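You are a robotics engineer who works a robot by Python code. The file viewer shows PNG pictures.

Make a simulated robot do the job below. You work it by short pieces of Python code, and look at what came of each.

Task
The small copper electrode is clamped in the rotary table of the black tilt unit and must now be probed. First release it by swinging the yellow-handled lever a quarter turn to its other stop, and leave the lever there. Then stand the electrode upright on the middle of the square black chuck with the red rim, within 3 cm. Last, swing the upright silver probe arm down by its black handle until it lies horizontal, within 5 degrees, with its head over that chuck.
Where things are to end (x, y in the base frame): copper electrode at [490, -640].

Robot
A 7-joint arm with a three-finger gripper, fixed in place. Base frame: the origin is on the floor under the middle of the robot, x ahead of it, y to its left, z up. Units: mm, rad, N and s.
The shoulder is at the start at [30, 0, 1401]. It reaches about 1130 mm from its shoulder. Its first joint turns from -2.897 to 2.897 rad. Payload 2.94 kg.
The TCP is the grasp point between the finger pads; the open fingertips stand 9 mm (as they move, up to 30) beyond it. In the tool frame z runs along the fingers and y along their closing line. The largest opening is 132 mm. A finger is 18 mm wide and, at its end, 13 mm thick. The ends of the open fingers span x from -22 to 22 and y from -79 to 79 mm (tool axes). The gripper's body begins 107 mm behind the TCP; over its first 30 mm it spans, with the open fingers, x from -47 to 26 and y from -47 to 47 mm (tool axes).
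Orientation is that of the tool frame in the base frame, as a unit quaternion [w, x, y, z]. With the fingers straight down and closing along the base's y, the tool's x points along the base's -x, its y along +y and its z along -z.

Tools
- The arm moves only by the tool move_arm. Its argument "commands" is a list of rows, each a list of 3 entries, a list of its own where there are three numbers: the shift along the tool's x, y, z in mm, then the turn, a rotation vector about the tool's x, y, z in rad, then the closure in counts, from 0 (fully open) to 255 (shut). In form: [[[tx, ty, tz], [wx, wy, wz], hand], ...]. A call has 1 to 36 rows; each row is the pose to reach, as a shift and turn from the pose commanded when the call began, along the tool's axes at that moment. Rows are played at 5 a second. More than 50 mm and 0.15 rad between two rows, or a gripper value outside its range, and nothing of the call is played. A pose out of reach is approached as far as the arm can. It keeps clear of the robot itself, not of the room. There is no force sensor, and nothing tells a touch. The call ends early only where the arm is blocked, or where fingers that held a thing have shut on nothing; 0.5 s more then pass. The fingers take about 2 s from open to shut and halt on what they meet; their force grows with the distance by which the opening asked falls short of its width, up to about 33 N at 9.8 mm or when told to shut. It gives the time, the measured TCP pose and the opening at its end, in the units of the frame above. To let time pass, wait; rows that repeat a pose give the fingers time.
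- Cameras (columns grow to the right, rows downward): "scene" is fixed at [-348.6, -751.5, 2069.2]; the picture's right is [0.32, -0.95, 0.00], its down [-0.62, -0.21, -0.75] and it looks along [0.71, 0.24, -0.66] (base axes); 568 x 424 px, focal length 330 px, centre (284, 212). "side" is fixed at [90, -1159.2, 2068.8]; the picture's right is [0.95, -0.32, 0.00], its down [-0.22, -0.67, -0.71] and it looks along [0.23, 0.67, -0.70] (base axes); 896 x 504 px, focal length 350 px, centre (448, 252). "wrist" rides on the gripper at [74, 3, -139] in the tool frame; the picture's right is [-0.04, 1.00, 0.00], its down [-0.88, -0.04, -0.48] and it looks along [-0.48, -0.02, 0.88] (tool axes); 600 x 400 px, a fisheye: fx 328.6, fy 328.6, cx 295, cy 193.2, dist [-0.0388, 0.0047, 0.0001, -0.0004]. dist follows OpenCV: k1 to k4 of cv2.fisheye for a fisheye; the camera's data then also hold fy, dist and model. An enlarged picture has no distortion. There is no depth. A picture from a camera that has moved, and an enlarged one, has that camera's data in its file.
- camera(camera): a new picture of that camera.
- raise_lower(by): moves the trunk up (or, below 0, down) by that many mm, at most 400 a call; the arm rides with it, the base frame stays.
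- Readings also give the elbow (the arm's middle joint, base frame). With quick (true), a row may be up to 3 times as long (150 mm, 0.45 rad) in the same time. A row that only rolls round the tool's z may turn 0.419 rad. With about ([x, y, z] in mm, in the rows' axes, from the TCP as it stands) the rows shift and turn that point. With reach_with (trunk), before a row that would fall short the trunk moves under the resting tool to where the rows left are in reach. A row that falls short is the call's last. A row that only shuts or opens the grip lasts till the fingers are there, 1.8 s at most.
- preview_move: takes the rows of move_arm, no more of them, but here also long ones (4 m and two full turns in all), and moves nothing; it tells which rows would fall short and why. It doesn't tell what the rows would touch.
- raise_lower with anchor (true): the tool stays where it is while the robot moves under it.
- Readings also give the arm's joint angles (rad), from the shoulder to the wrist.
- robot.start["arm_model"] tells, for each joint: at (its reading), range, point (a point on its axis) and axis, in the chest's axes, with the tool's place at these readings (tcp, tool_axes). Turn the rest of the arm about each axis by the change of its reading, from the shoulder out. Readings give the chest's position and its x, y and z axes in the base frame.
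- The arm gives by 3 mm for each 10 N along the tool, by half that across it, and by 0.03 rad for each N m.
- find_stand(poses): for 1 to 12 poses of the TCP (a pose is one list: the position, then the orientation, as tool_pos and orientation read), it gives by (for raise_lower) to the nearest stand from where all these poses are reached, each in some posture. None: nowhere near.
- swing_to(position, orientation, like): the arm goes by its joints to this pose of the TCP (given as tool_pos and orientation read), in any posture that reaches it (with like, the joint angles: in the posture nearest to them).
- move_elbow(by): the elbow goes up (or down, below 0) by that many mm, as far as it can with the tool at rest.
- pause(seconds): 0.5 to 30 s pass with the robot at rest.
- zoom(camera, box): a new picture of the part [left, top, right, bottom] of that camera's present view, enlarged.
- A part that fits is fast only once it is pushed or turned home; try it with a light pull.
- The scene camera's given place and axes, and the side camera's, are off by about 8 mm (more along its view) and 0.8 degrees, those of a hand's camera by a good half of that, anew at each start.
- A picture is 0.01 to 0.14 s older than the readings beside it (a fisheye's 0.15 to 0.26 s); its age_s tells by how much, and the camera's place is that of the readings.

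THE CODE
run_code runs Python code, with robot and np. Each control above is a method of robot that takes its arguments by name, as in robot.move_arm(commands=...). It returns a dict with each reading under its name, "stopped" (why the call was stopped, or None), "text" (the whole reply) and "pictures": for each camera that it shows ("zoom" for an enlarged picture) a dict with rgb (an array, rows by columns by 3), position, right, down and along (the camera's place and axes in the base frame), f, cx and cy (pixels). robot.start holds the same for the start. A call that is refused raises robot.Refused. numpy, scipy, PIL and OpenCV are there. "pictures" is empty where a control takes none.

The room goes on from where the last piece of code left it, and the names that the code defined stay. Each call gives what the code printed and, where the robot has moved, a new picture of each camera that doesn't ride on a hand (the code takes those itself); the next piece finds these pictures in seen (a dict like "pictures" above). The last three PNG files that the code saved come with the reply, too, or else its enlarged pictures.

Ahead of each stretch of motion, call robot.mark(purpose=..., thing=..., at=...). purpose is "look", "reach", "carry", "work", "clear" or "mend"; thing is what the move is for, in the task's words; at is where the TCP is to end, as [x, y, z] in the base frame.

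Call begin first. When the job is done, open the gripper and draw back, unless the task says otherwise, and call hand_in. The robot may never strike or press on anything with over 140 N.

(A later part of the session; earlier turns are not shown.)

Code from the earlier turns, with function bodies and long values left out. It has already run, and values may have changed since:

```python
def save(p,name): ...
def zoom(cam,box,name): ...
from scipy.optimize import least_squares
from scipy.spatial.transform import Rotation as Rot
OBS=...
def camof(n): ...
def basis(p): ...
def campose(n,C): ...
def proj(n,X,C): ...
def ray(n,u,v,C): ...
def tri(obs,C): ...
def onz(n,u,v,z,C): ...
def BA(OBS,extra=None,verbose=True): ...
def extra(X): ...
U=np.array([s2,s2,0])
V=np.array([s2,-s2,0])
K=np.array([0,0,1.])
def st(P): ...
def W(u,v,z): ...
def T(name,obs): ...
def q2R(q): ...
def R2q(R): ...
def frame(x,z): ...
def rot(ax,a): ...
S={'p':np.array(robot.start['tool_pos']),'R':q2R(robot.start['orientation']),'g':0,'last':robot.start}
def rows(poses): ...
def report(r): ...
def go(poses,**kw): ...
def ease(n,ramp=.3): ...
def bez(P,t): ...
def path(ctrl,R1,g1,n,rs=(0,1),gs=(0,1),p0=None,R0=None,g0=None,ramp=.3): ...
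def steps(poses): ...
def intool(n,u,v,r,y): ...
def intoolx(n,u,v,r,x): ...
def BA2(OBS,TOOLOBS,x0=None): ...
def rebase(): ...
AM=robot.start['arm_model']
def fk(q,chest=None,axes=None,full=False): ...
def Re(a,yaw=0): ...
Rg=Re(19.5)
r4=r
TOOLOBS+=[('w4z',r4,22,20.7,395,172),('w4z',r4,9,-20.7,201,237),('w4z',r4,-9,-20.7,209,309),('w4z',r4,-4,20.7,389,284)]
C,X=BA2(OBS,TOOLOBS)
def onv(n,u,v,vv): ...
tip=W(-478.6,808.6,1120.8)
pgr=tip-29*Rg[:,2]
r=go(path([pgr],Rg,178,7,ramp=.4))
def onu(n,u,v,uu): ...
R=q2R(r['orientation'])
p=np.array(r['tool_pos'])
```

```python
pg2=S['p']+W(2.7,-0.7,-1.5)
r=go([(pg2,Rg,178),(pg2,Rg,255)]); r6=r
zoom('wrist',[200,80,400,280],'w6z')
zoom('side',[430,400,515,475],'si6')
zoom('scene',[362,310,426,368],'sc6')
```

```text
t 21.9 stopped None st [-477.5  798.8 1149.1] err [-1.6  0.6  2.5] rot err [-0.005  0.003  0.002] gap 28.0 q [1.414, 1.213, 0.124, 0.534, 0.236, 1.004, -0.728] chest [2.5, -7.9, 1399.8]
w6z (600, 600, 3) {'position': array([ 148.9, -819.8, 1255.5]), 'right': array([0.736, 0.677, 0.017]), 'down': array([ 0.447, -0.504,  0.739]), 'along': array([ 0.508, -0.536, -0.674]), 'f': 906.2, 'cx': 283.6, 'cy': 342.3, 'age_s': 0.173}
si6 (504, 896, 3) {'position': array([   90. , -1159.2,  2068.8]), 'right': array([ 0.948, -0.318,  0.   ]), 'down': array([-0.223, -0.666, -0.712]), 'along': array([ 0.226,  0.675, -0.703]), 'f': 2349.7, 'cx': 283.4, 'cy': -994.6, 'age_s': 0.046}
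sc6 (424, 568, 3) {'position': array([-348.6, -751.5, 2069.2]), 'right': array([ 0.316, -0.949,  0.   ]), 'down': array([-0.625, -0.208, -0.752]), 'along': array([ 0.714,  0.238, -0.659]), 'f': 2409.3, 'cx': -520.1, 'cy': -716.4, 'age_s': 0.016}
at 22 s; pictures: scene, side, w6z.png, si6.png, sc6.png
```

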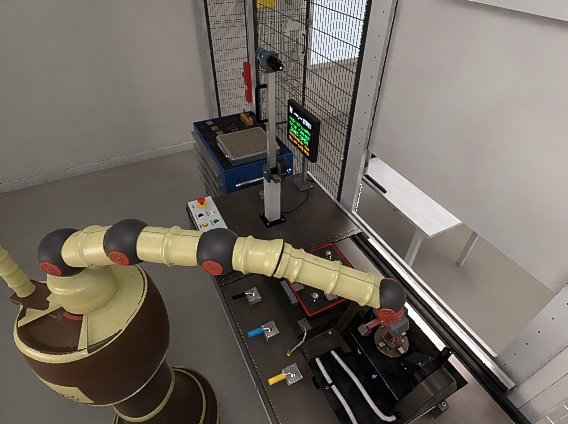

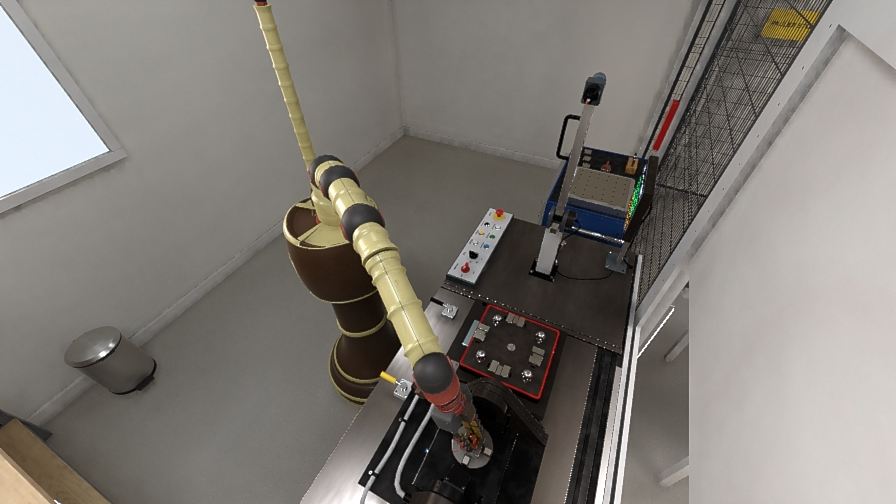

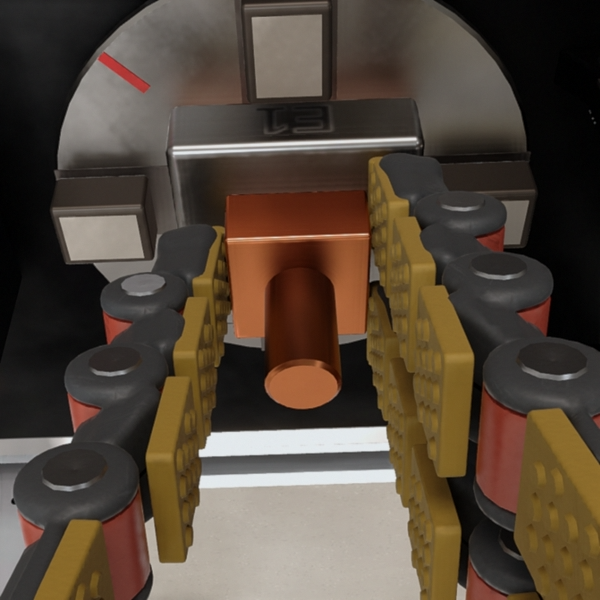

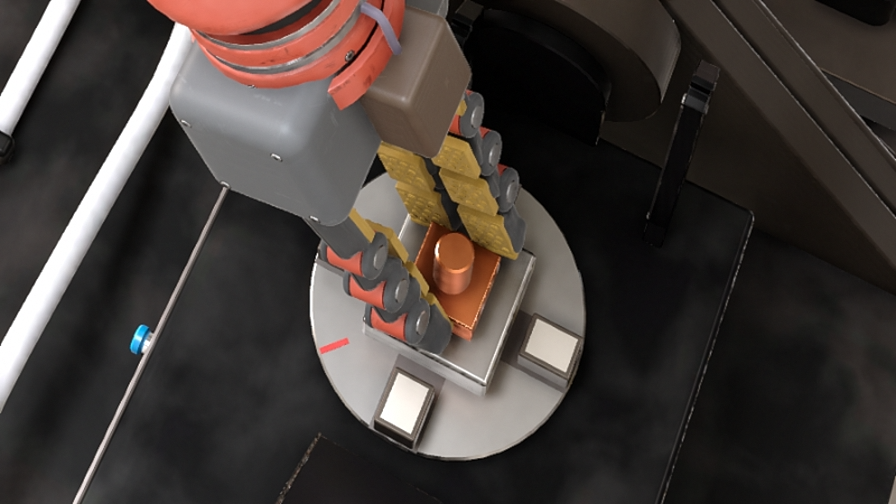

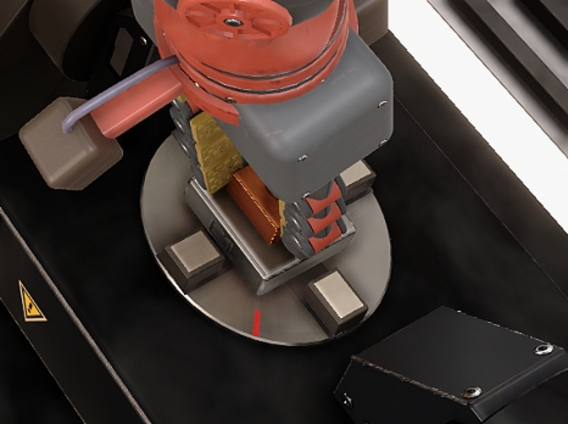

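```python
for uu in (-320,-335,-350):
    print(uu,[st(onu('si_tilt',a,b,uu)).round() for a,b in [(365,68),(440,33),(480,28),(525,42),(560,72)]])
    print(uu,[st(onu('sc_tilt',a,b,uu)).round() for a,b in [(88,135),(135,60),(165,30),(195,19),(215,26)]])
    print(uu,[st(onu('w_el',a,b,uu)).round() for a,b in [(573,358),(385,452),(357,490),(370,520)]])
pdest=S['p']+W(-101+479,800.5-810.6,979.4-1097)
robot.mark(purpose='carry',thing='copper electrode',at=[float(a) for a in pdest])
r=go(path([S['p']+W(0,0,20),S['p']+W(0,-4,40)],Rg,255,6,ramp=.45)); r7=r
zoom('wrist',[200,80,400,280],'w7z')
zoom('side',[430,400,515,475],'si7')
zoom('scene',[362,300,436,368],'sc7')
```

```text
-320 [array([-320.,  698.,  995.]), array([-320.,  758., 1114.]), array([-320.,  788., 1149.]), array([-320.,  821., 1158.]), array([-320.,  850., 1137.])]
-320 [array([-320.,  724.,  999.]), array([-320.,  770., 1126.]), array([-320.,  804., 1162.]), array([-320.,  847., 1156.]), array([-320.,  885., 1118.])]
-320 [array([-320.,  690., 1070.]), array([-320.,  771., 1184.]), array([-320.,  802., 1195.]), array([-320.,  829., 1180.])]
-335 [array([-335.,  704., 1032.]), array([-335.,  763., 1147.]), array([-335.,  791., 1181.]), array([-335.,  823., 1189.]), array([-335.,  851., 1169.])]
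-335 [array([-335.,  709., 1035.]), array([-335.,  753., 1158.]), array([-335.,  786., 1193.]), array([-335.,  828., 1187.]), array([-335.,  865., 1150.])]
-335 [array([-335.,  702., 1047.]), array([-335.,  786., 1165.]), array([-335.,  817., 1175.]), array([-335.,  845., 1160.])]
-350 [array([-350.,  711., 1068.]), array([-350.,  767., 1179.]), array([-350.,  794., 1212.]), array([-350.,  826., 1220.]), array([-350.,  853., 1201.])]
-350 [array([-350.,  694., 1071.]), array([-350.,  737., 1190.]), array([-350.,  769., 1223.]), array([-350.,  809., 1217.]), array([-350.,  845., 1182.])]
-350 [array([-350.,  714., 1024.]), array([-350.,  801., 1145.]), array([-350.,  833., 1156.]), array([-350.,  862., 1140.])]
t 24.3 stopped None st [-477.7  795.1 1188.1] err [-1.8  0.9  1.5] rot err [-0.002  0.004  0.002] gap 28.0 q [1.415, 1.145, 0.127, 0.572, 0.23, 1.03, -0.723] chest [2.2, -9.1, 1398.8]
w7z (600, 600, 3) {'position': array([ 144.5, -816.5, 1296.1]), 'right': array([0.737, 0.676, 0.018]), 'down': array([ 0.447, -0.506,  0.738]), 'along': array([ 0.508, -0.535, -0.675]), 'f': 906.2, 'cx': 283.6, 'cy': 342.3, 'age_s': 0.164}
si7 (504, 896, 3) {'position': array([   90. , -1159.2,  2068.8]), 'right': array([ 0.948, -0.318,  0.   ]), 'down': array([-0.223, -0.666, -0.712]), 'along': array([ 0.226,  0.675, -0.703]), 'f': 2349.7, 'cx': 283.4, 'cy': -994.6, 'age_s': 0.038}
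sc7 (424, 568, 3) {'position': array([-348.6, -751.5, 2069.2]), 'right': array([ 0.316, -0.949,  0.   ]), 'down': array([-0.625, -0.208, -0.752]), 'along': array([ 0.714,  0.238, -0.659]), 'f': 2055.0, 'cx': -433.1, 'cy': -548.7, 'age_s': 0.041}
at 24 s; pictures: scene, side, w7z.png, si7.png, sc7.png
```

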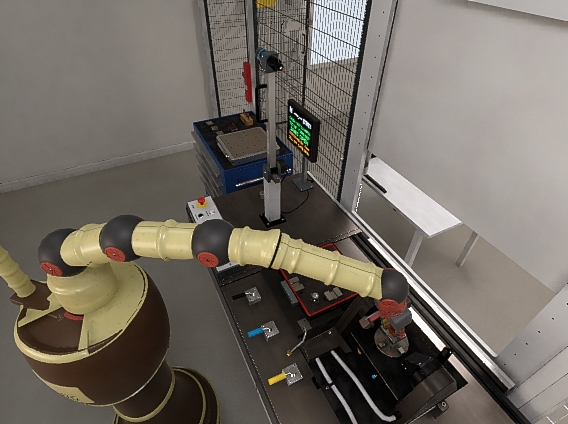

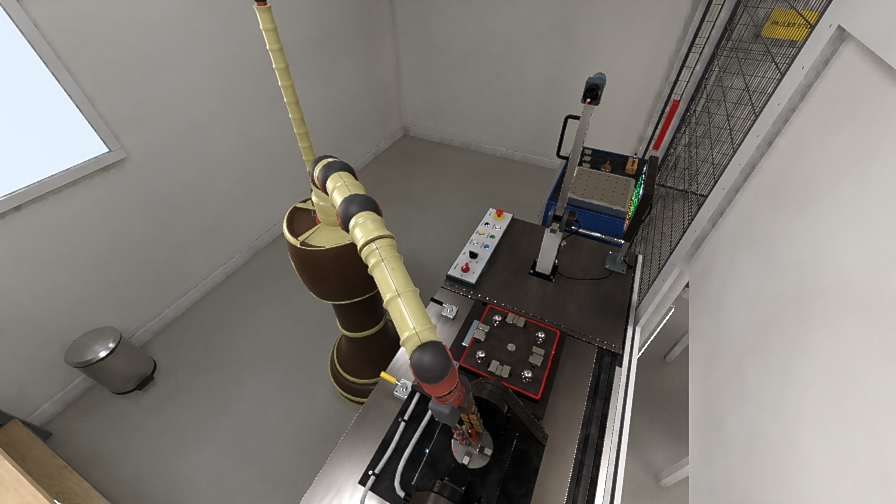

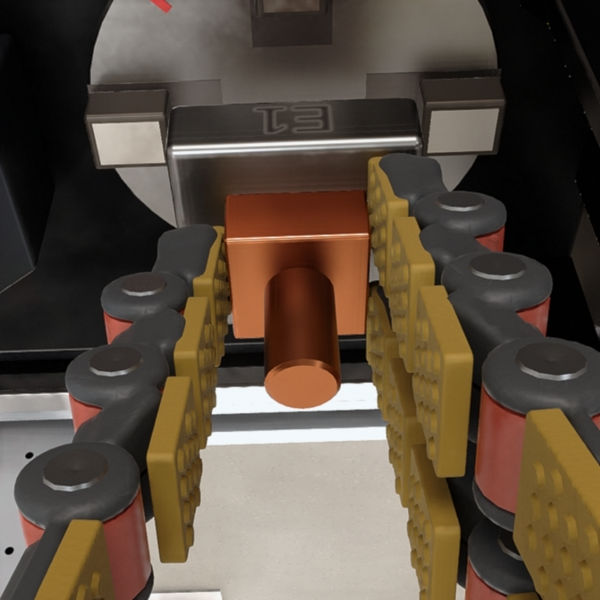

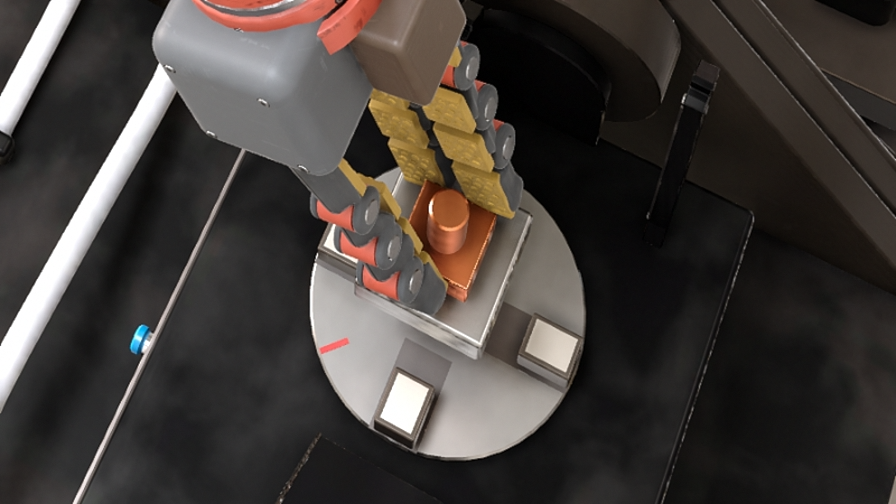

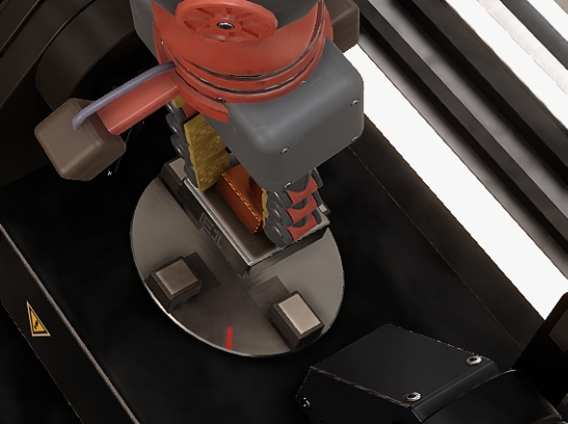

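```python
print(st(pdest))
ph=pdest+W(-1,0,25)
P=path([W(-480,775,1340),W(-470,755,1370),W(-100,770,1390),ph+W(0,0,230),ph],Rg,255,24)
print(steps(P))
for p in P: print(st(p[0]).round())
ok=all(p[0][2]-52>1225 for p in P if -452<st(p[0])[0]<-280)
pv=robot.preview_move(commands=rows(P))['text'];print(ok,pv)
if ok and pv.startswith('every'):
    r=go(P); r8=r
    zoom('wrist',[120,10,480,370],'w8z')
    zoom('scene',[270,235,375,320],'sc8')
    zoom('side',[450,295,570,405],'si8')
```

```text
[ -97.9    788.12  1029.037]
(np.float64(41.028233646124534), 0.0)
[-476.  794. 1189.]
[-476.  793. 1198.]
[-476.  791. 1212.]
[-476.  788. 1232.]
[-473.  784. 1257.]
[-462.  779. 1286.]
[-438.  774. 1314.]
[-402.  771. 1332.]
[-362.  770. 1342.]
[-321.  770. 1345.]
[-281.  770. 1342.]
[-240.  772. 1333.]
[-202.  774. 1319.]
[-168.  777. 1297.]
[-139.  780. 1268.]
[-119.  783. 1232.]
[-108.  785. 1193.]
[-102.  787. 1156.]
[-100.  787. 1125.]
[ -99.  788. 1100.]
[ -99.  788. 1080.]
[ -99.  788. 1065.]
[ -99.  788. 1057.]
[ -99.  788. 1054.]
True every row is in reach
t 30.1 stopped None st [ -99.7  787.6 1056.7] err [-0.8 -0.5  2.7] rot err [-0.002  0.004  0.002] gap 28.0 q [0.963, 0.737, 0.518, 1.159, 0.157, 0.396, -0.312] chest [5.8, -6.9, 1399.5]
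w8z (600, 600, 3) {'position': array([ 407. , -543.1, 1163. ]), 'right': array([0.736, 0.677, 0.017]), 'down': array([ 0.447, -0.504,  0.739]), 'along': array([ 0.508, -0.536, -0.674]), 'f': 414.4, 'cx': 288.8, 'cy': 306.9, 'age_s': 0.178}
sc8 (424, 568, 3) {'position': array([-348.6, -751.5, 2069.2]), 'right': array([ 0.316, -0.949,  0.   ]), 'down': array([-0.625, -0.208, -0.752]), 'along': array([ 0.714,  0.238, -0.659]), 'f': 1644.0, 'cx': 92.0, 'cy': -114.7, 'age_s': 0.021}
si8 (504, 896, 3) {'position': array([   90. , -1159.2,  2068.8]), 'right': array([ 0.948, -0.318,  0.   ]), 'down': array([-0.223, -0.666, -0.712]), 'along': array([ 0.226,  0.675, -0.703]), 'f': 1602.1, 'cx': 163.9, 'cy': -197.0, 'age_s': 0.018}
at 30 s; pictures: scene, side, w8z.png, sc8.png, si8.png
```

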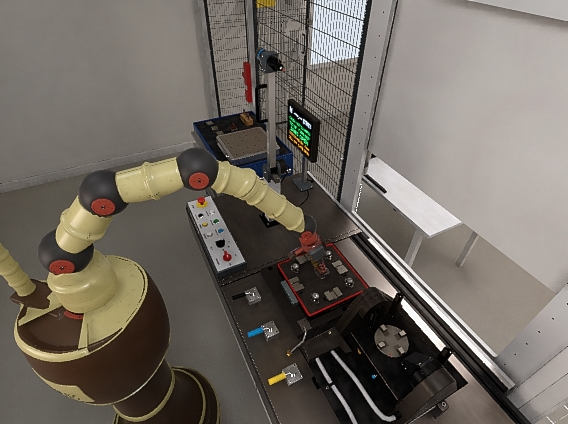

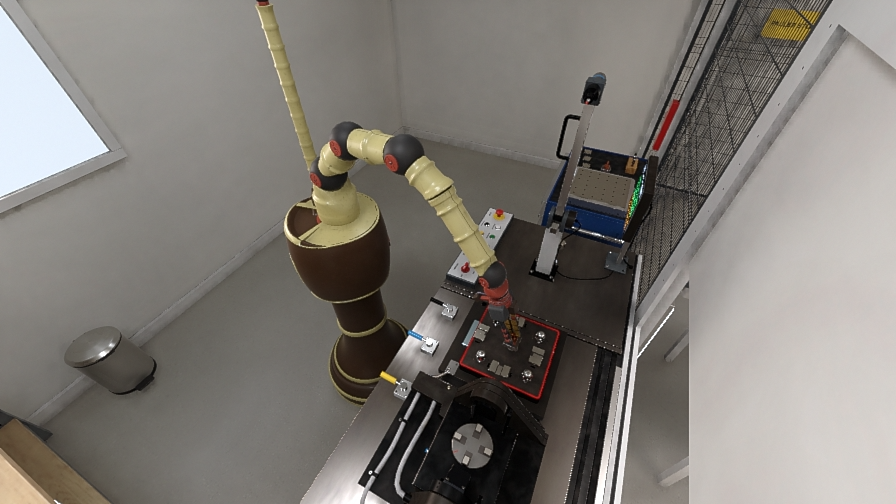

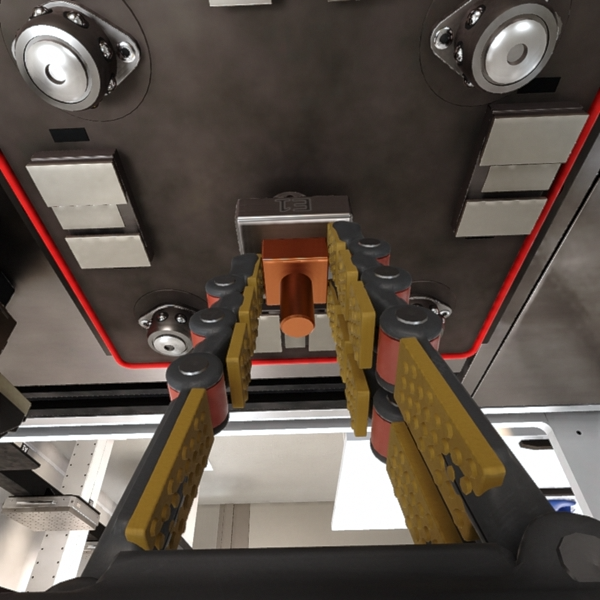

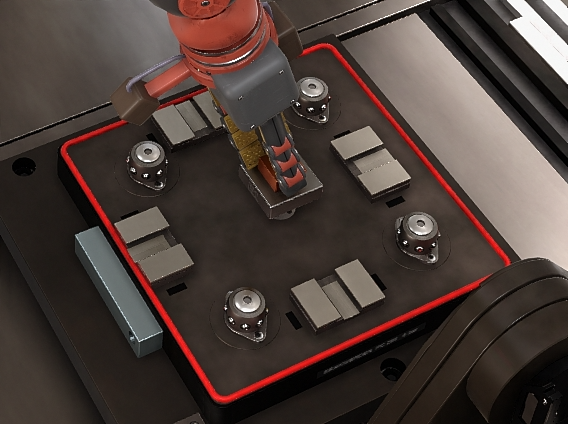

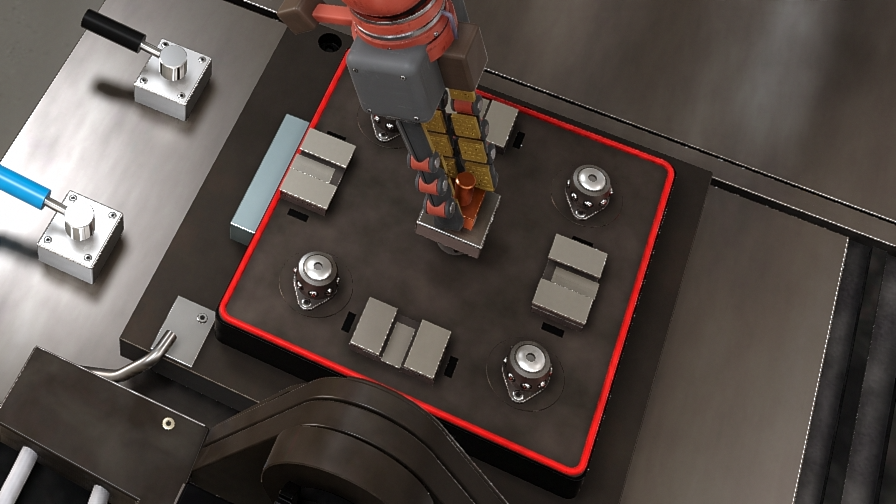

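```python
for k,uv in {'sA':(517,54),'sD':(54.5,73),'sC':(169,348)}.items():
    print(k,proj('w8z',X[k],C),uv); OBS[k].append(('w8z',)+uv)
OBS['slot1']=[('sc_ch',294,320),('si_ch',348.5,322),('w8z',69,135)]
OBS['slot2']=[('si_ch',426,105),('w8z',537,85)]
OBS['e_h2']=[('sc8',271,208),('si8',416.5,222),('w8z',236,219)]
OBS['e_h3']=[('sc8',323,186),('si8',480,247)]
OBS['e_top']=[('si8',465,180),('w8z',297,325)]
C,X=BA2(OBS,TOOLOBS);print(C)
for k in ['chuck','slot1','slot2','sA','sD','e_h2','e_h3','e_top','eltop','h2','red1','pin','ruby','b1','b2','b3','hcornerT','hcornerB','hrootT','hrootB']: print(k,st(X[k]).round(1),[float(np.linalg.norm(proj(n,X[k],C)-[u,v]).round(1)) for n,u,v in OBS[k]])
```

```text
sA [518.988  45.535] (517, 54)
sD [53.533 67.973] (54.5, 73)
sC [168.213 345.803] (169, 348)
pose noise [[-0.168 -0.038  0.164  0.001 -0.001  0.001]
 [-0.152  0.412 -0.086 -0.001 -0.     0.   ]
 [-0.098  0.038 -0.006 -0.    -0.     0.   ]
 [-0.335 -0.112  0.096 -0.    -0.001 -0.001]
 [ 0.087  0.038 -0.038 -0.001  0.001 -0.   ]
 [-0.017 -0.214 -0.181  0.001  0.    -0.   ]] tips [26.629 27.494 28.867 27.73  29.434 28.248 28.819 29.188]
[[-6.77  -7.336  2.723 -0.01   0.008 -0.004]
 [-1.42   5.229 -3.695 -0.     0.003  0.01 ]
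 [-2.527 -0.005  0.6   -0.003 -0.001 -0.007]]
chuck [-101.2  801.3  979.8] [0.4, 0.2, 1.1]
slot1 [-198.6  754.1  979.2] [0.6, 0.4, 0.9]
slot2 [  4.5 741.6 978.8] [0.7, 1.2]
sA [ -21.1  721.1 1004.7] [0.2, 0.7, 4.2, 2.1]
sD [-180.1  720.7 1004.9] [1.1, 0.1, 2.0, 1.4]
e_h2 [-123.3  775.2 1017.9] [1.2, 0.5, 0.6]
e_h3 [-124.7  823.4 1020.9] [0.5, 0.5]
e_top [ -99.1  799.  1056.8] [0.1, 0.9]
eltop [-479.5  810.5 1151.4] [0.2, 1.1, 2.4, 2.5]
h2 [-503.5  786.6 1112.5] [1.6, 0.7, 1.9]
red1 [-515.3  774.9 1097.4] [0.5, 0.4, 2.2, 1.4]
pin [ 368.9  766.4 1219.4] [1.4, 1.0, 2.7]
ruby [ 257.4  802.1 1689.3] [0.5, 0.4]
b1 [408.  758.2 923.4] [0.3, 0.6, 1.5]
b2 [330.1 758.9 923.2] [0.3, 0.7, 1.2]
b3 [329.8 844.9 923.3] [0.3, 0.3, 1.4]
hcornerT [ 365.3  745.7 1599.6] [0.9, 0.7]
hcornerB [ 371.5  746.7 1458.4] [0.2, 0.2]
hrootT [ 370.7  787.7 1599.4] [0.9, 0.7]
hrootB [ 370.5  786.5 1459.3] [0.6, 1.5, 2.1]
at 30 s; pictures: none, as the robot has not moved
```

```python
pd=S['p']+W(-1.8,2,-25.8)
r=go(path([pd],Rg,255,6,ramp=.45)); r9=r
zoom('wrist',[200,80,400,280],'w9z')
zoom('scene',[290,245,355,300],'sc9')
zoom('side',[470,315,555,378],'si9')
```

```text
t 31.6 stopped None st [-100.6  791.3 1031.7] err [0.1 1.1 3.5] rot err [-0.001  0.001  0.002] gap 28.0 q [0.965, 0.785, 0.524, 1.126, 0.169, 0.372, -0.326] chest [5.5, -6.5, 1399.6]
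w9z (600, 600, 3) {'position': array([ 409.2, -547.9, 1136.5]), 'right': array([0.736, 0.676, 0.017]), 'down': array([ 0.446, -0.504,  0.74 ]), 'along': array([ 0.509, -0.537, -0.673]), 'f': 906.2, 'cx': 283.6, 'cy': 342.3, 'age_s': 0.173}
sc9 (424, 568, 3) {'position': array([-348.6, -751.5, 2069.2]), 'right': array([ 0.316, -0.949,  0.   ]), 'down': array([-0.625, -0.208, -0.752]), 'along': array([ 0.714,  0.238, -0.659]), 'f': 2540.8, 'cx': -12.8, 'cy': -254.4, 'age_s': 0.015}
si9 (504, 896, 3) {'position': array([   90. , -1159.2,  2068.8]), 'right': array([ 0.948, -0.318,  0.   ]), 'down': array([-0.223, -0.666, -0.712]), 'along': array([ 0.226,  0.675, -0.703]), 'f': 2797.3, 'cx': -68.0, 'cy': -504.0, 'age_s': 0.046}
at 32 s; pictures: scene, side, w9z.png, sc9.png, si9.png
```

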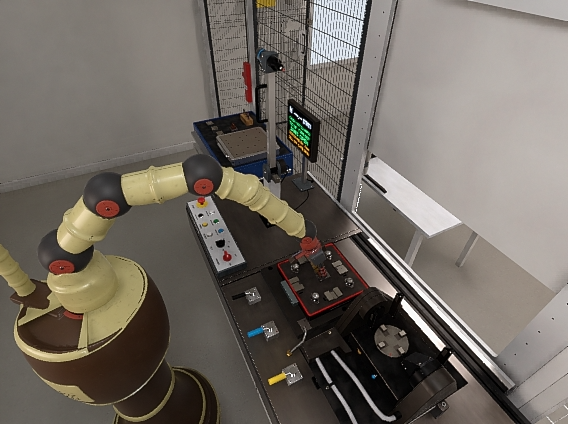

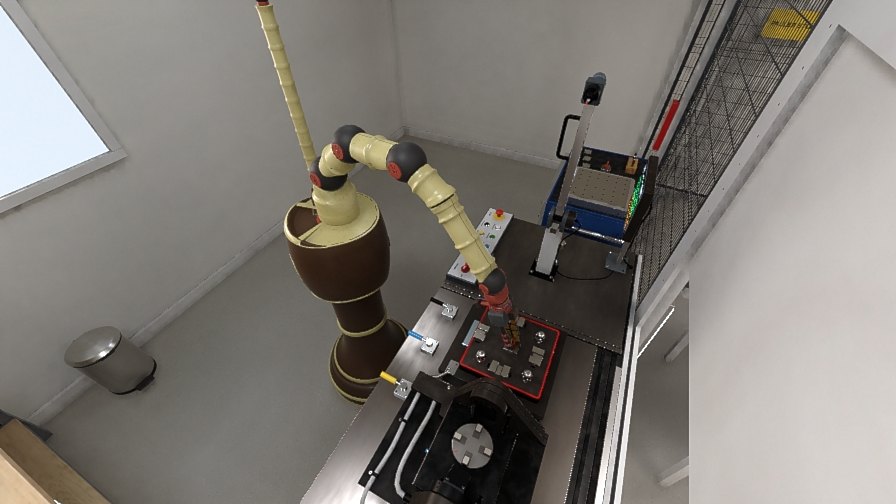

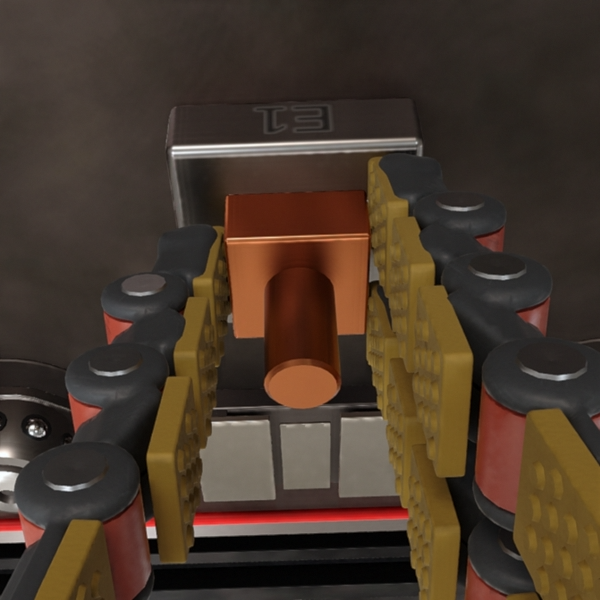

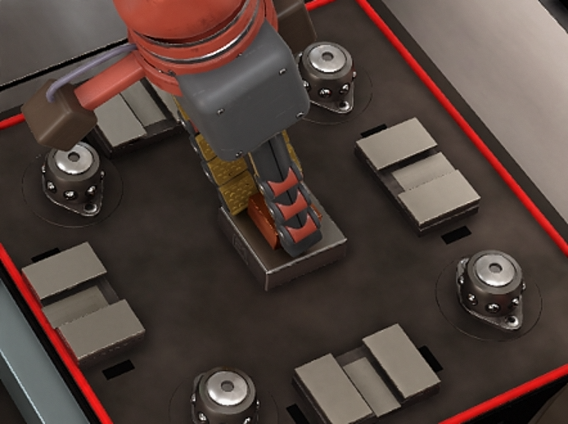

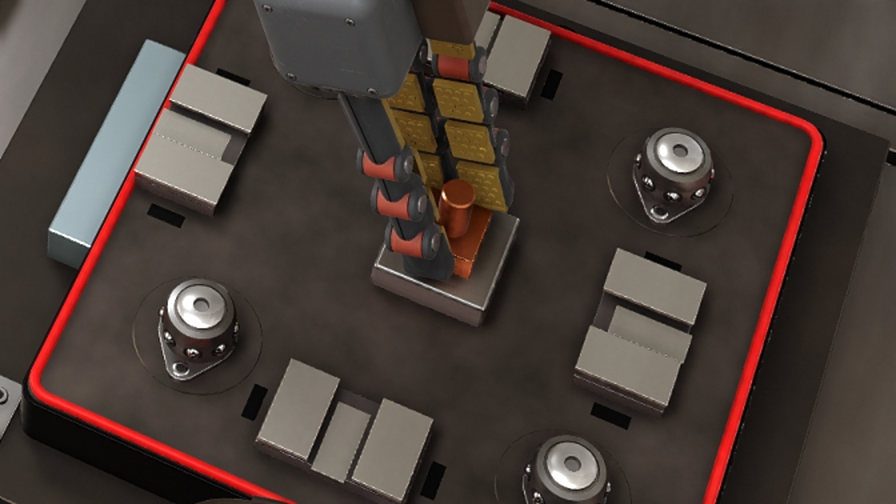

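```python
T('el top',[('w9z',303,386),('si9',457,194)])
T('h2',[('w9z',168,150),('si9',373,263),('sc9',268,273)])
T('h3',[('si9',483,310),('sc9',348,240)])
lo,hi=np.array(AM['range']).T
def ik(p,R,q0):
    q0=np.array(q0,float)
    def f(q):
        P_,R_=fk(q); return np.r_[(P_-p)/1.,Rot.from_matrix(R.T@R_).as_rotvec()*300,(q-q0)*1.,(q[2]-.45*q[3])*3]
    s=least_squares(f,np.clip(q0,lo+1e-3,hi-1e-3),bounds=(lo,hi)); return s.x,np.linalg.norm(s.fun[:6])
Rh=frame(-K,V)
hinge=W(369,0,1219.4)
phd=W(370,746-12,1529)
def onarc(p,R,a): 
    M=rot(V,-a) if (rot(V,-.1)@K)@U<0 else rot(V,a)
    return hinge+M@(p-hinge),M@R
q=[0,0,.5,1.4,.9,-.9,-.8]
qpre,e=ik(phd-70*V,Rh,q);print('pre',qpre,e); q=qpre
for a in np.linspace(0,np.pi/2,7):
    p_,R_=onarc(phd,Rh,a); q,e=ik(p_,R_,q); print(round(np.degrees(a)),st(p_).round(),q,round(e,1))
pup=S['p']-100*Rg[:,2]
qup,e=ik(pup,Rg,r['joint angles']);print('up',qup,e)
for t in np.linspace(0,1,11):
    P_,R_=fk(qup*(1-t)+qpre*t); print(st(P_+29*R_[:,2]).round())
print(robot.find_stand(poses=[[float(a) for a in onarc(phd,Rh,a)[0]]+R2q(onarc(phd,Rh,a)[1]) for a in np.linspace(0,np.pi/2,5)])['text'])
```

```text
el top [-101.1  802.9 1032.6] [3.1, 1.3]
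h2 [-125.1  778.8  994.4] [2.7, 1.7, 1.8]
h3 [-127.1  827.3  996.2] [0.5, 0.4]
pre [ 0.021 -0.02   0.713  1.594  0.967 -0.999 -0.672] 0.001281089583671345
0 [ 370.  734. 1529.] [ 0.107  0.115  0.661  1.463  0.912 -0.917 -0.672] 0.0
15 [ 290.  734. 1519.] [ 0.228  0.005  0.717  1.58   0.748 -0.89  -0.271] 0.0
30 [ 215.  734. 1488.] [ 0.361 -0.042  0.762  1.676  0.549 -0.908  0.16 ] 0.0
45 [ 151.  734. 1439.] [ 0.49  -0.011  0.793  1.742  0.356 -0.989  0.58 ] 0.0
60 [ 101.  734. 1375.] [ 0.597  0.1    0.808  1.77   0.209 -1.121  0.952] 0.0
75 [  70.  734. 1300.] [ 0.667  0.278  0.804  1.756  0.124 -1.274  1.27 ] 0.0
90 [  59.  734. 1220.] [ 0.692  0.495  0.78   1.703  0.095 -1.412  1.553] 0.0
up [ 0.969  0.555  0.565  1.267  0.148  0.419 -0.308] 0.0011833583837676585
[-101.  766. 1095.]
[ -32.  805. 1133.]
[  36.  833. 1175.]
[ 101.  849. 1220.]
[ 161.  853. 1268.]
[ 216.  847. 1316.]
[ 264.  831. 1364.]
[ 303.  807. 1410.]
[ 334.  775. 1454.]
[ 357.  736. 1493.]
[ 370.  693. 1529.]
by: 0.0
at 32 s; pictures: scene, side
```

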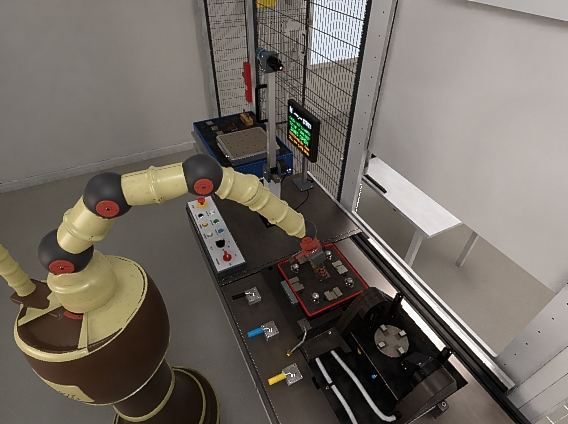

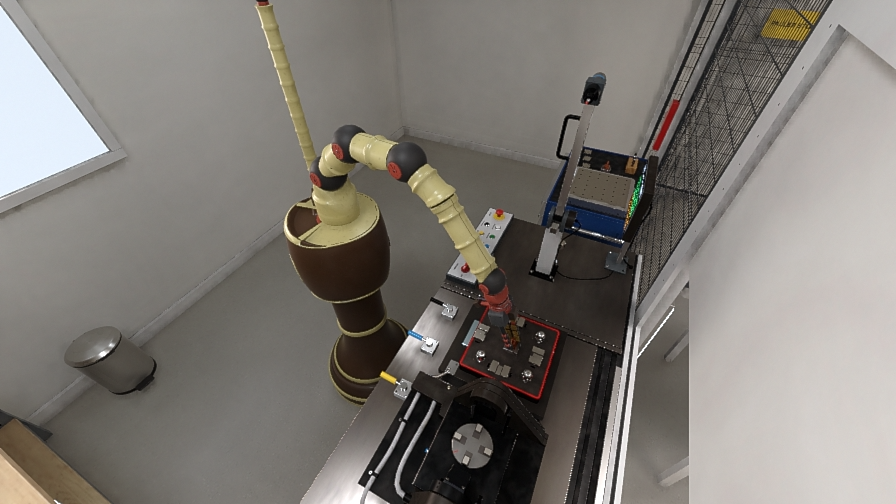

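```python
ppre=phd-75*V
ctrl=[S['p']-170*Rg[:,2],W(60,660,1400),W(340,600,1520),ppre]
N=24
base=path(ctrl,Rh,160,N)
qpre,e=ik(ppre,Rh,qpre)
# leave straight for the first rows, then blend the wrist joints so that the wrist passes smoothly through straight
k0=5
qa,e=ik(base[k0-1][0],Rg,r['joint angles'])
ss=ease(N); PP=[];q=qa.copy()
for i,(p_,_,g_) in enumerate(base):
    if i<k0: PP.append((p_,Rg,160)); continue
    t=(ss[i]-ss[k0-1])/(1-ss[k0-1]); w=qa[4:]*(1-t)+qpre[4:]*t
    q0=q[:4].copy()
    s=least_squares(lambda x:np.r_[fk(np.r_[x,w])[0]-p_,x-q0,(x[2]-.45*x[3])*3],q0)
    q=np.r_[s.x,w]; R_=Rot.from_matrix(fk(q)[1]).as_matrix() if i<N-1 else Rh
    PP.append((p_,R_,160)); print(st(p_+29*R_[:,2]).round(),st(R_[:,2]),q)
print(steps(PP))
arcp=[(phd,Rh,160)]+[onarc(phd,Rh,a)+(160,) for a in np.linspace(0,np.pi/2,10)[1:]]
arcp.append((arcp[-1][0]-110*V,arcp[-1][1],160))
print(robot.preview_move(commands=rows(PP+arcp))['text'])
```

```text
[ -79.  765. 1104.] [-0.001  0.391 -0.921] [ 0.94   0.5    0.594  1.327  0.182  0.325 -0.305]
[ -64.  755. 1140.] [-0.006  0.459 -0.889] [ 0.92   0.379  0.633  1.416  0.232  0.241 -0.328]
[ -43.  744. 1178.] [-0.012  0.533 -0.846] [ 0.888  0.254  0.673  1.506  0.287  0.148 -0.354]
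[ -19.  733. 1214.] [-0.017  0.607 -0.795] [ 0.846  0.137  0.709  1.587  0.342  0.055 -0.379]
[   7.  723. 1249.] [-0.019  0.676 -0.736] [ 0.794  0.031  0.741  1.657  0.398 -0.038 -0.405]
[  36.  714. 1283.] [-0.018  0.741 -0.671] [ 0.734 -0.064  0.768  1.717  0.453 -0.131 -0.431]
[  67.  705. 1316.] [-0.011  0.8   -0.6  ] [ 0.666 -0.145  0.791  1.766  0.508 -0.224 -0.457]
[  99.  696. 1347.] [-0.     0.85  -0.526] [ 0.591 -0.211  0.808  1.803  0.564 -0.317 -0.483]
[ 133.  688. 1377.] [ 0.014  0.893 -0.45 ] [ 0.51  -0.259  0.82   1.827  0.619 -0.41  -0.509]
[ 169.  681. 1405.] [ 0.03   0.927 -0.374] [ 0.424 -0.289  0.826  1.838  0.674 -0.503 -0.534]
[ 205.  674. 1432.] [ 0.044  0.953 -0.299] [ 0.337 -0.298  0.825  1.835  0.729 -0.596 -0.56 ]
[ 242.  669. 1458.] [ 0.055  0.972 -0.227] [ 0.25  -0.287  0.818  1.818  0.785 -0.689 -0.586]
[ 277.  666. 1479.] [ 0.059  0.985 -0.164] [ 0.174 -0.256  0.806  1.788  0.834 -0.773 -0.609]
[ 307.  666. 1497.] [ 0.056  0.992 -0.113] [ 0.113 -0.214  0.79   1.751  0.877 -0.843 -0.629]
[ 332.  668. 1510.] [ 0.048  0.996 -0.071] [ 0.068 -0.167  0.771  1.711  0.911 -0.901 -0.645]
[ 350.  673. 1520.] [ 0.035  0.999 -0.04 ] [ 0.037 -0.119  0.753  1.67   0.938 -0.947 -0.657]
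[ 363.  679. 1526.] [ 0.019  1.    -0.017] [ 0.02  -0.075  0.737  1.634  0.957 -0.979 -0.666]
[ 369.  685. 1528.] [ 0.006  1.    -0.004] [ 0.014 -0.043  0.725  1.608  0.969 -0.998 -0.672]
[ 370.  688. 1529.] [0. 1. 0.] [ 0.014 -0.031  0.72   1.6    0.972 -1.004 -0.674]
(np.float64(44.40850952431349), 0.0929135181822343)
every row is in reach
at 32 s; pictures: scene, side
```

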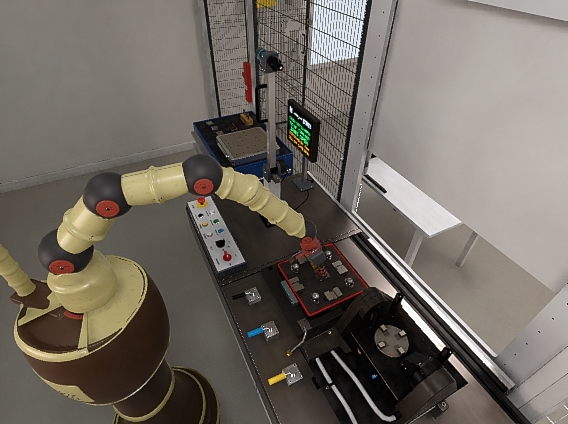

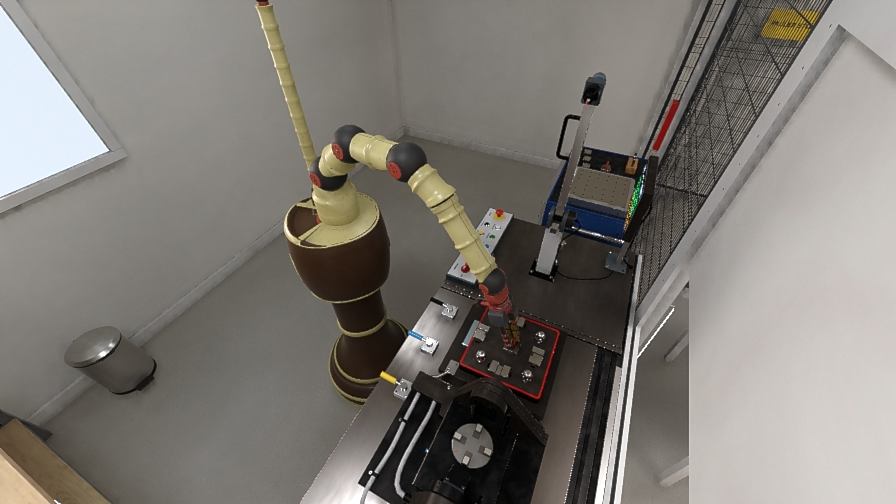

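```python
print([st(p+29*R[:,2]).round() for p,R,g in PP[:5]])
robot.mark(purpose='clear',thing='copper electrode',at=[float(a) for a in S['p']])
r=go([(S['p'],S['R'],160)])
robot.mark(purpose='reach',thing='black handle of the probe arm',at=[float(a) for a in phd])
r=go(PP); r10=r
pw=robot.camera(camera='wrist')['pictures']['wrist']; save(pw,'w10.png')
zoom('wrist',[130,20,470,360],'w10z')
zoom('side',[470,315,555,378],'si10')
```

```text
[array([-101.,  799., 1004.]), array([-100.,  796., 1013.]), array([ -99.,  791., 1027.]), array([ -96.,  783., 1047.]), array([ -90.,  774., 1073.])]
t 32.6 stopped None st [-100.3  791.3 1029.9] err [0.4 1.1 1.7] rot err [-0.001  0.001  0.002] gap 49.7 q [0.963, 0.789, 0.524, 1.124, 0.168, 0.372, -0.323] chest [5.9, -5.0, 1399.1]
t 38.5 stopped None st [ 368.3  659.  1528.7] err [-1.7 -0.  -0.3] rot err [0.001 0.004 0.002] gap 49.7 q [0.031, -0.033, 0.698, 1.625, 0.96, -0.991, -0.66] chest [4.9, 0.8, 1399.1]
w10z (600, 600, 3) {'position': array([ 630. , -105.7, 1456.7]), 'right': array([0.708, 0.706, 0.043]), 'down': array([-0.362,  0.309,  0.879]), 'along': array([ 0.607, -0.638,  0.474]), 'f': 454.5, 'cx': 288.6, 'cy': 307.0, 'age_s': 0.179}
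si10 (504, 896, 3) {'position': array([   90. , -1159.2,  2068.8]), 'right': array([ 0.948, -0.318,  0.   ]), 'down': array([-0.223, -0.666, -0.712]), 'along': array([ 0.226,  0.675, -0.703]), 'f': 2797.3, 'cx': -68.0, 'cy': -504.0, 'age_s': 0.019}
at 39 s; pictures: scene, side, w10.png, w10z.png, si10.png
```

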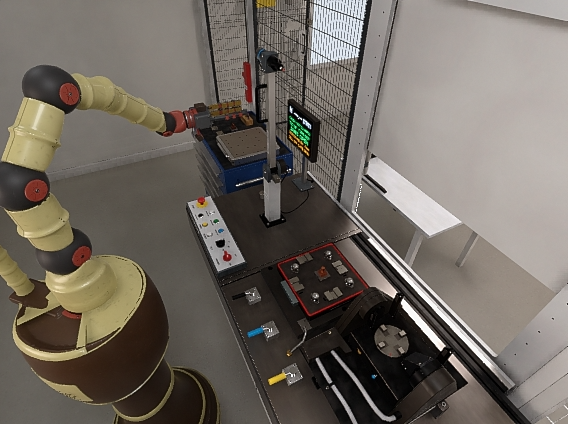

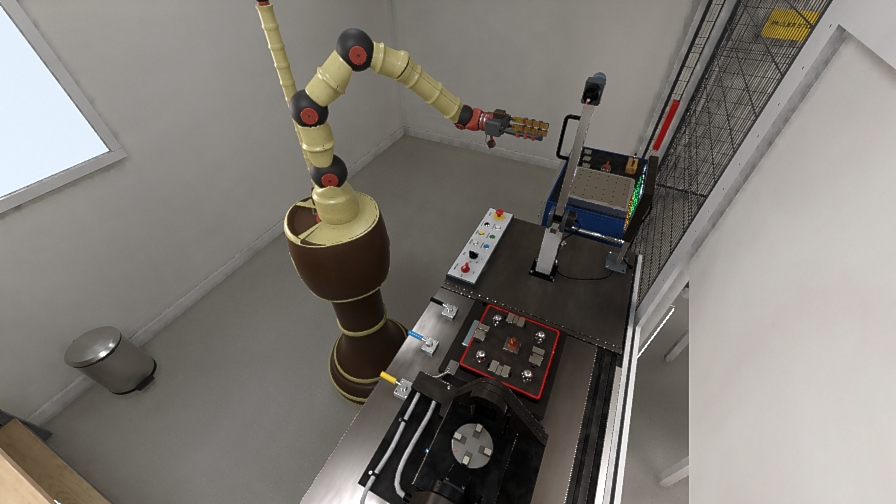

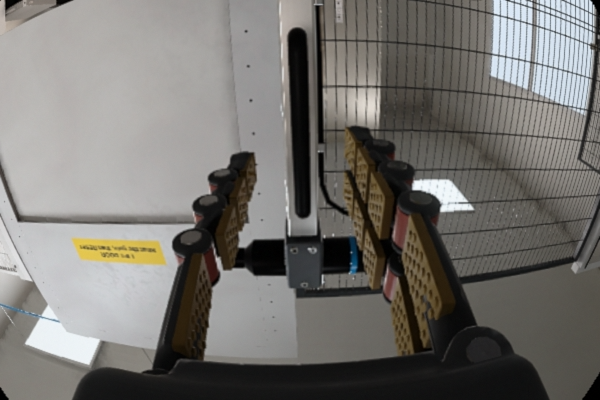

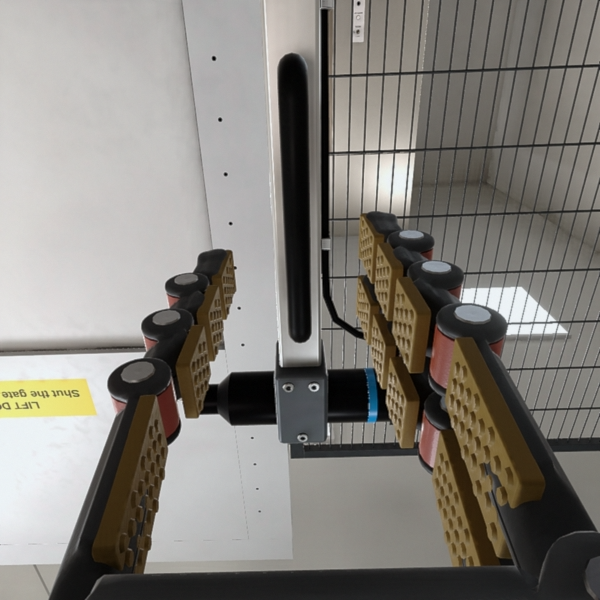

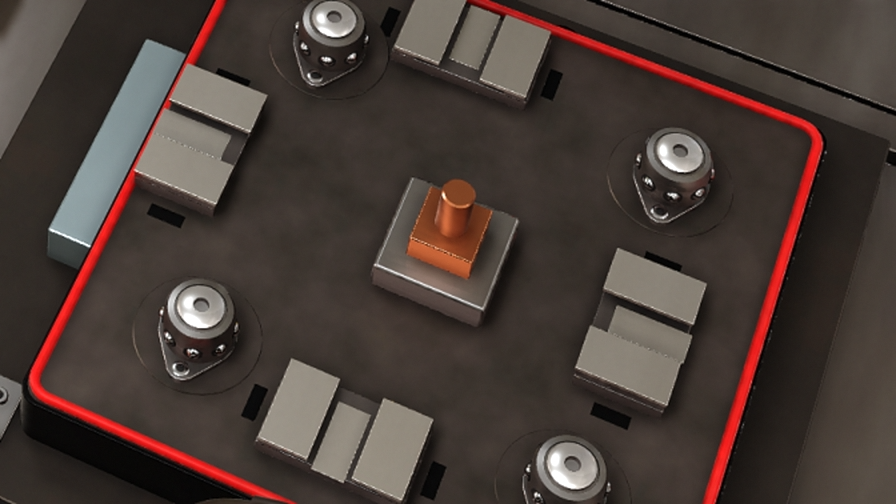

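```python
OBS['hs1']=[('sc_handle',249.5,66),('w10z',303,438),('si_handle',478,68)]
OBS['hs2']=[('sc_handle',257.5,135),('w10z',288.5,388)]
OBS['hs3']=[('sc_handle',248,128),('w10z',314,387)]
C,X=BA2(OBS,TOOLOBS);print(C)
for k in ['chuck','hs1','hs2','hs3','pin','ruby','b1','b2','b3','hcornerT','hcornerB','hrootT','hrootB']: print(k,st(X[k]).round(1),[float(np.linalg.norm(proj(n,X[k],C)-[u,v]).round(1)) for n,u,v in OBS[k]])
for uv in [(292,53),(293,90),(278,90),(308,90),(296,200),(299.5,320),(300,343)]: print(uv,st(onv('w10z',*uv,746)).round(1))
for uv in [(264,10),(320,10),(283,365),(319,365)]: print(uv,st(onv('w10z',*uv,787)).round(1))
for uv in [(375,265),(338,430)]: print(st(onu('si_handle',*uv,370)).round(1))
zoom('side',[500,90,620,170],'si10b')
```

```text
pose noise [[-0.162 -0.034  0.165  0.001 -0.001  0.001]
 [-0.141  0.409 -0.086 -0.001 -0.     0.   ]
 [-0.113  0.035 -0.005 -0.    -0.     0.   ]
 [-0.323 -0.094  0.104 -0.    -0.001 -0.001]
 [ 0.092  0.023 -0.058 -0.001  0.001 -0.   ]
 [-0.001 -0.199 -0.204  0.001  0.    -0.   ]
 [-0.001 -0.05   0.01   0.     0.    -0.   ]] tips [26.677 27.492 28.841 27.721 29.469 28.254 28.795 29.178]
[[-6.764 -6.953  2.46  -0.01   0.008 -0.005]
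 [-1.865  5.174 -3.738 -0.     0.003  0.009]
 [-2.548  0.017  0.428 -0.003 -0.    -0.007]]
chuck [-101.2  801.1  980.1] [0.3, 0.2, 1.1]
hs1 [ 368.4  774.5 1706.8] [0.2, 0.3, 0.2]
hs2 [ 359.2  775.  1659.4] [0.1, 0.3]
hs3 [ 377.1  775.1 1659.2] [0.1, 0.3]
pin [ 368.8  766.  1219.9] [1.4, 1.0, 2.8]
ruby [ 256.9  801.6 1689.7] [0.5, 0.4]
b1 [407.9 757.9 923.9] [0.3, 0.6, 1.5]
b2 [330.  758.6 923.6] [0.3, 0.8, 1.2]
b3 [329.8 844.6 923.7] [0.3, 0.3, 1.4]
hcornerT [ 364.8  745.1 1600. ] [1.0, 0.7]
hcornerB [ 371.1  746.2 1458.9] [0.2, 0.2]
hrootT [ 370.2  787.1 1599.9] [0.9, 0.7]
hrootB [ 370.2  786.  1459.7] [0.6, 1.5, 2.1]
(292, 53) [ 368.6  746.  1454. ]
(293, 90) [ 368.6  746.  1468.5]
(278, 90) [ 361.9  746.  1468.3]
(308, 90) [ 375.3  746.  1468.8]
(296, 200) [ 368.4  746.  1518.3]
(299.5, 320) [ 368.4  746.  1587.7]
(300, 343) [ 368.3  746.  1603.4]
(264, 10) [ 355.6  787.  1434.5]
(320, 10) [ 383.1  787.  1435.6]
(283, 365) [ 355.6  787.  1648.4]
(319, 365) [ 381.4  787.  1649.2]
[ 370.   743.7 1584.5]
[ 370.   745.1 1471. ]
si10b (504, 896, 3) {'position': array([   90. , -1159.2,  2068.8]), 'right': array([ 0.948, -0.318,  0.   ]), 'down': array([-0.223, -0.666, -0.712]), 'along': array([ 0.226,  0.675, -0.703]), 'f': 2202.9, 'cx': -257.6, 'cy': 1020.6, 'age_s': 0.019}
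at 39 s; pictures: si10b.png
```

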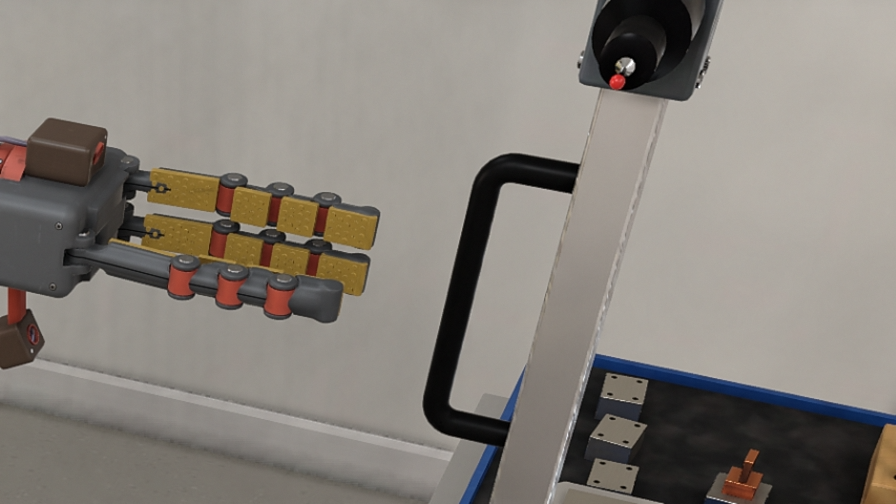

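```python
phd=W(369.2,733,1529)
r=go(path([phd],Rh,185,6,ramp=.4)+[(phd,Rh,255)]); r11=r
zoom('side',[500,90,620,170],'si11')
zoom('wrist',[170,60,430,320],'w11z')
hinge=W(368.8,0,1219.7)
arc=[onarc(phd,Rh,a)+(255,) for a in ease(26,.3)*np.pi/2]
print(steps(arc),st(arc[-1][0]),robot.preview_move(commands=rows(arc))['text'])
```

```text
t 41.1 stopped None st [ 368.4  734.  1529.4] err [-0.8  1.   0.4] rot err [-0.002  0.002  0.002] gap 13.1 q [0.126, 0.098, 0.66, 1.478, 0.895, -0.901, -0.654] chest [8.1, 0.1, 1398.4]
si11 (504, 896, 3) {'position': array([   90. , -1159.2,  2068.8]), 'right': array([ 0.948, -0.318,  0.   ]), 'down': array([-0.223, -0.666, -0.712]), 'along': array([ 0.226,  0.675, -0.703]), 'f': 2202.9, 'cx': -257.6, 'cy': 1020.6, 'age_s': 0.047}
w11z (600, 600, 3) {'position': array([ 684.1, -156.8, 1456. ]), 'right': array([0.705, 0.707, 0.047]), 'down': array([-0.364,  0.304,  0.88 ]), 'along': array([ 0.608, -0.638,  0.472]), 'f': 663.9, 'cx': 286.8, 'cy': 308.2, 'age_s': 0.173}
(np.float64(26.68664448158062), 0.08630749048323623) [  59.5  733.  1220.1] every row is in reach
at 41 s; pictures: scene, side, si11.png, w11z.png
```

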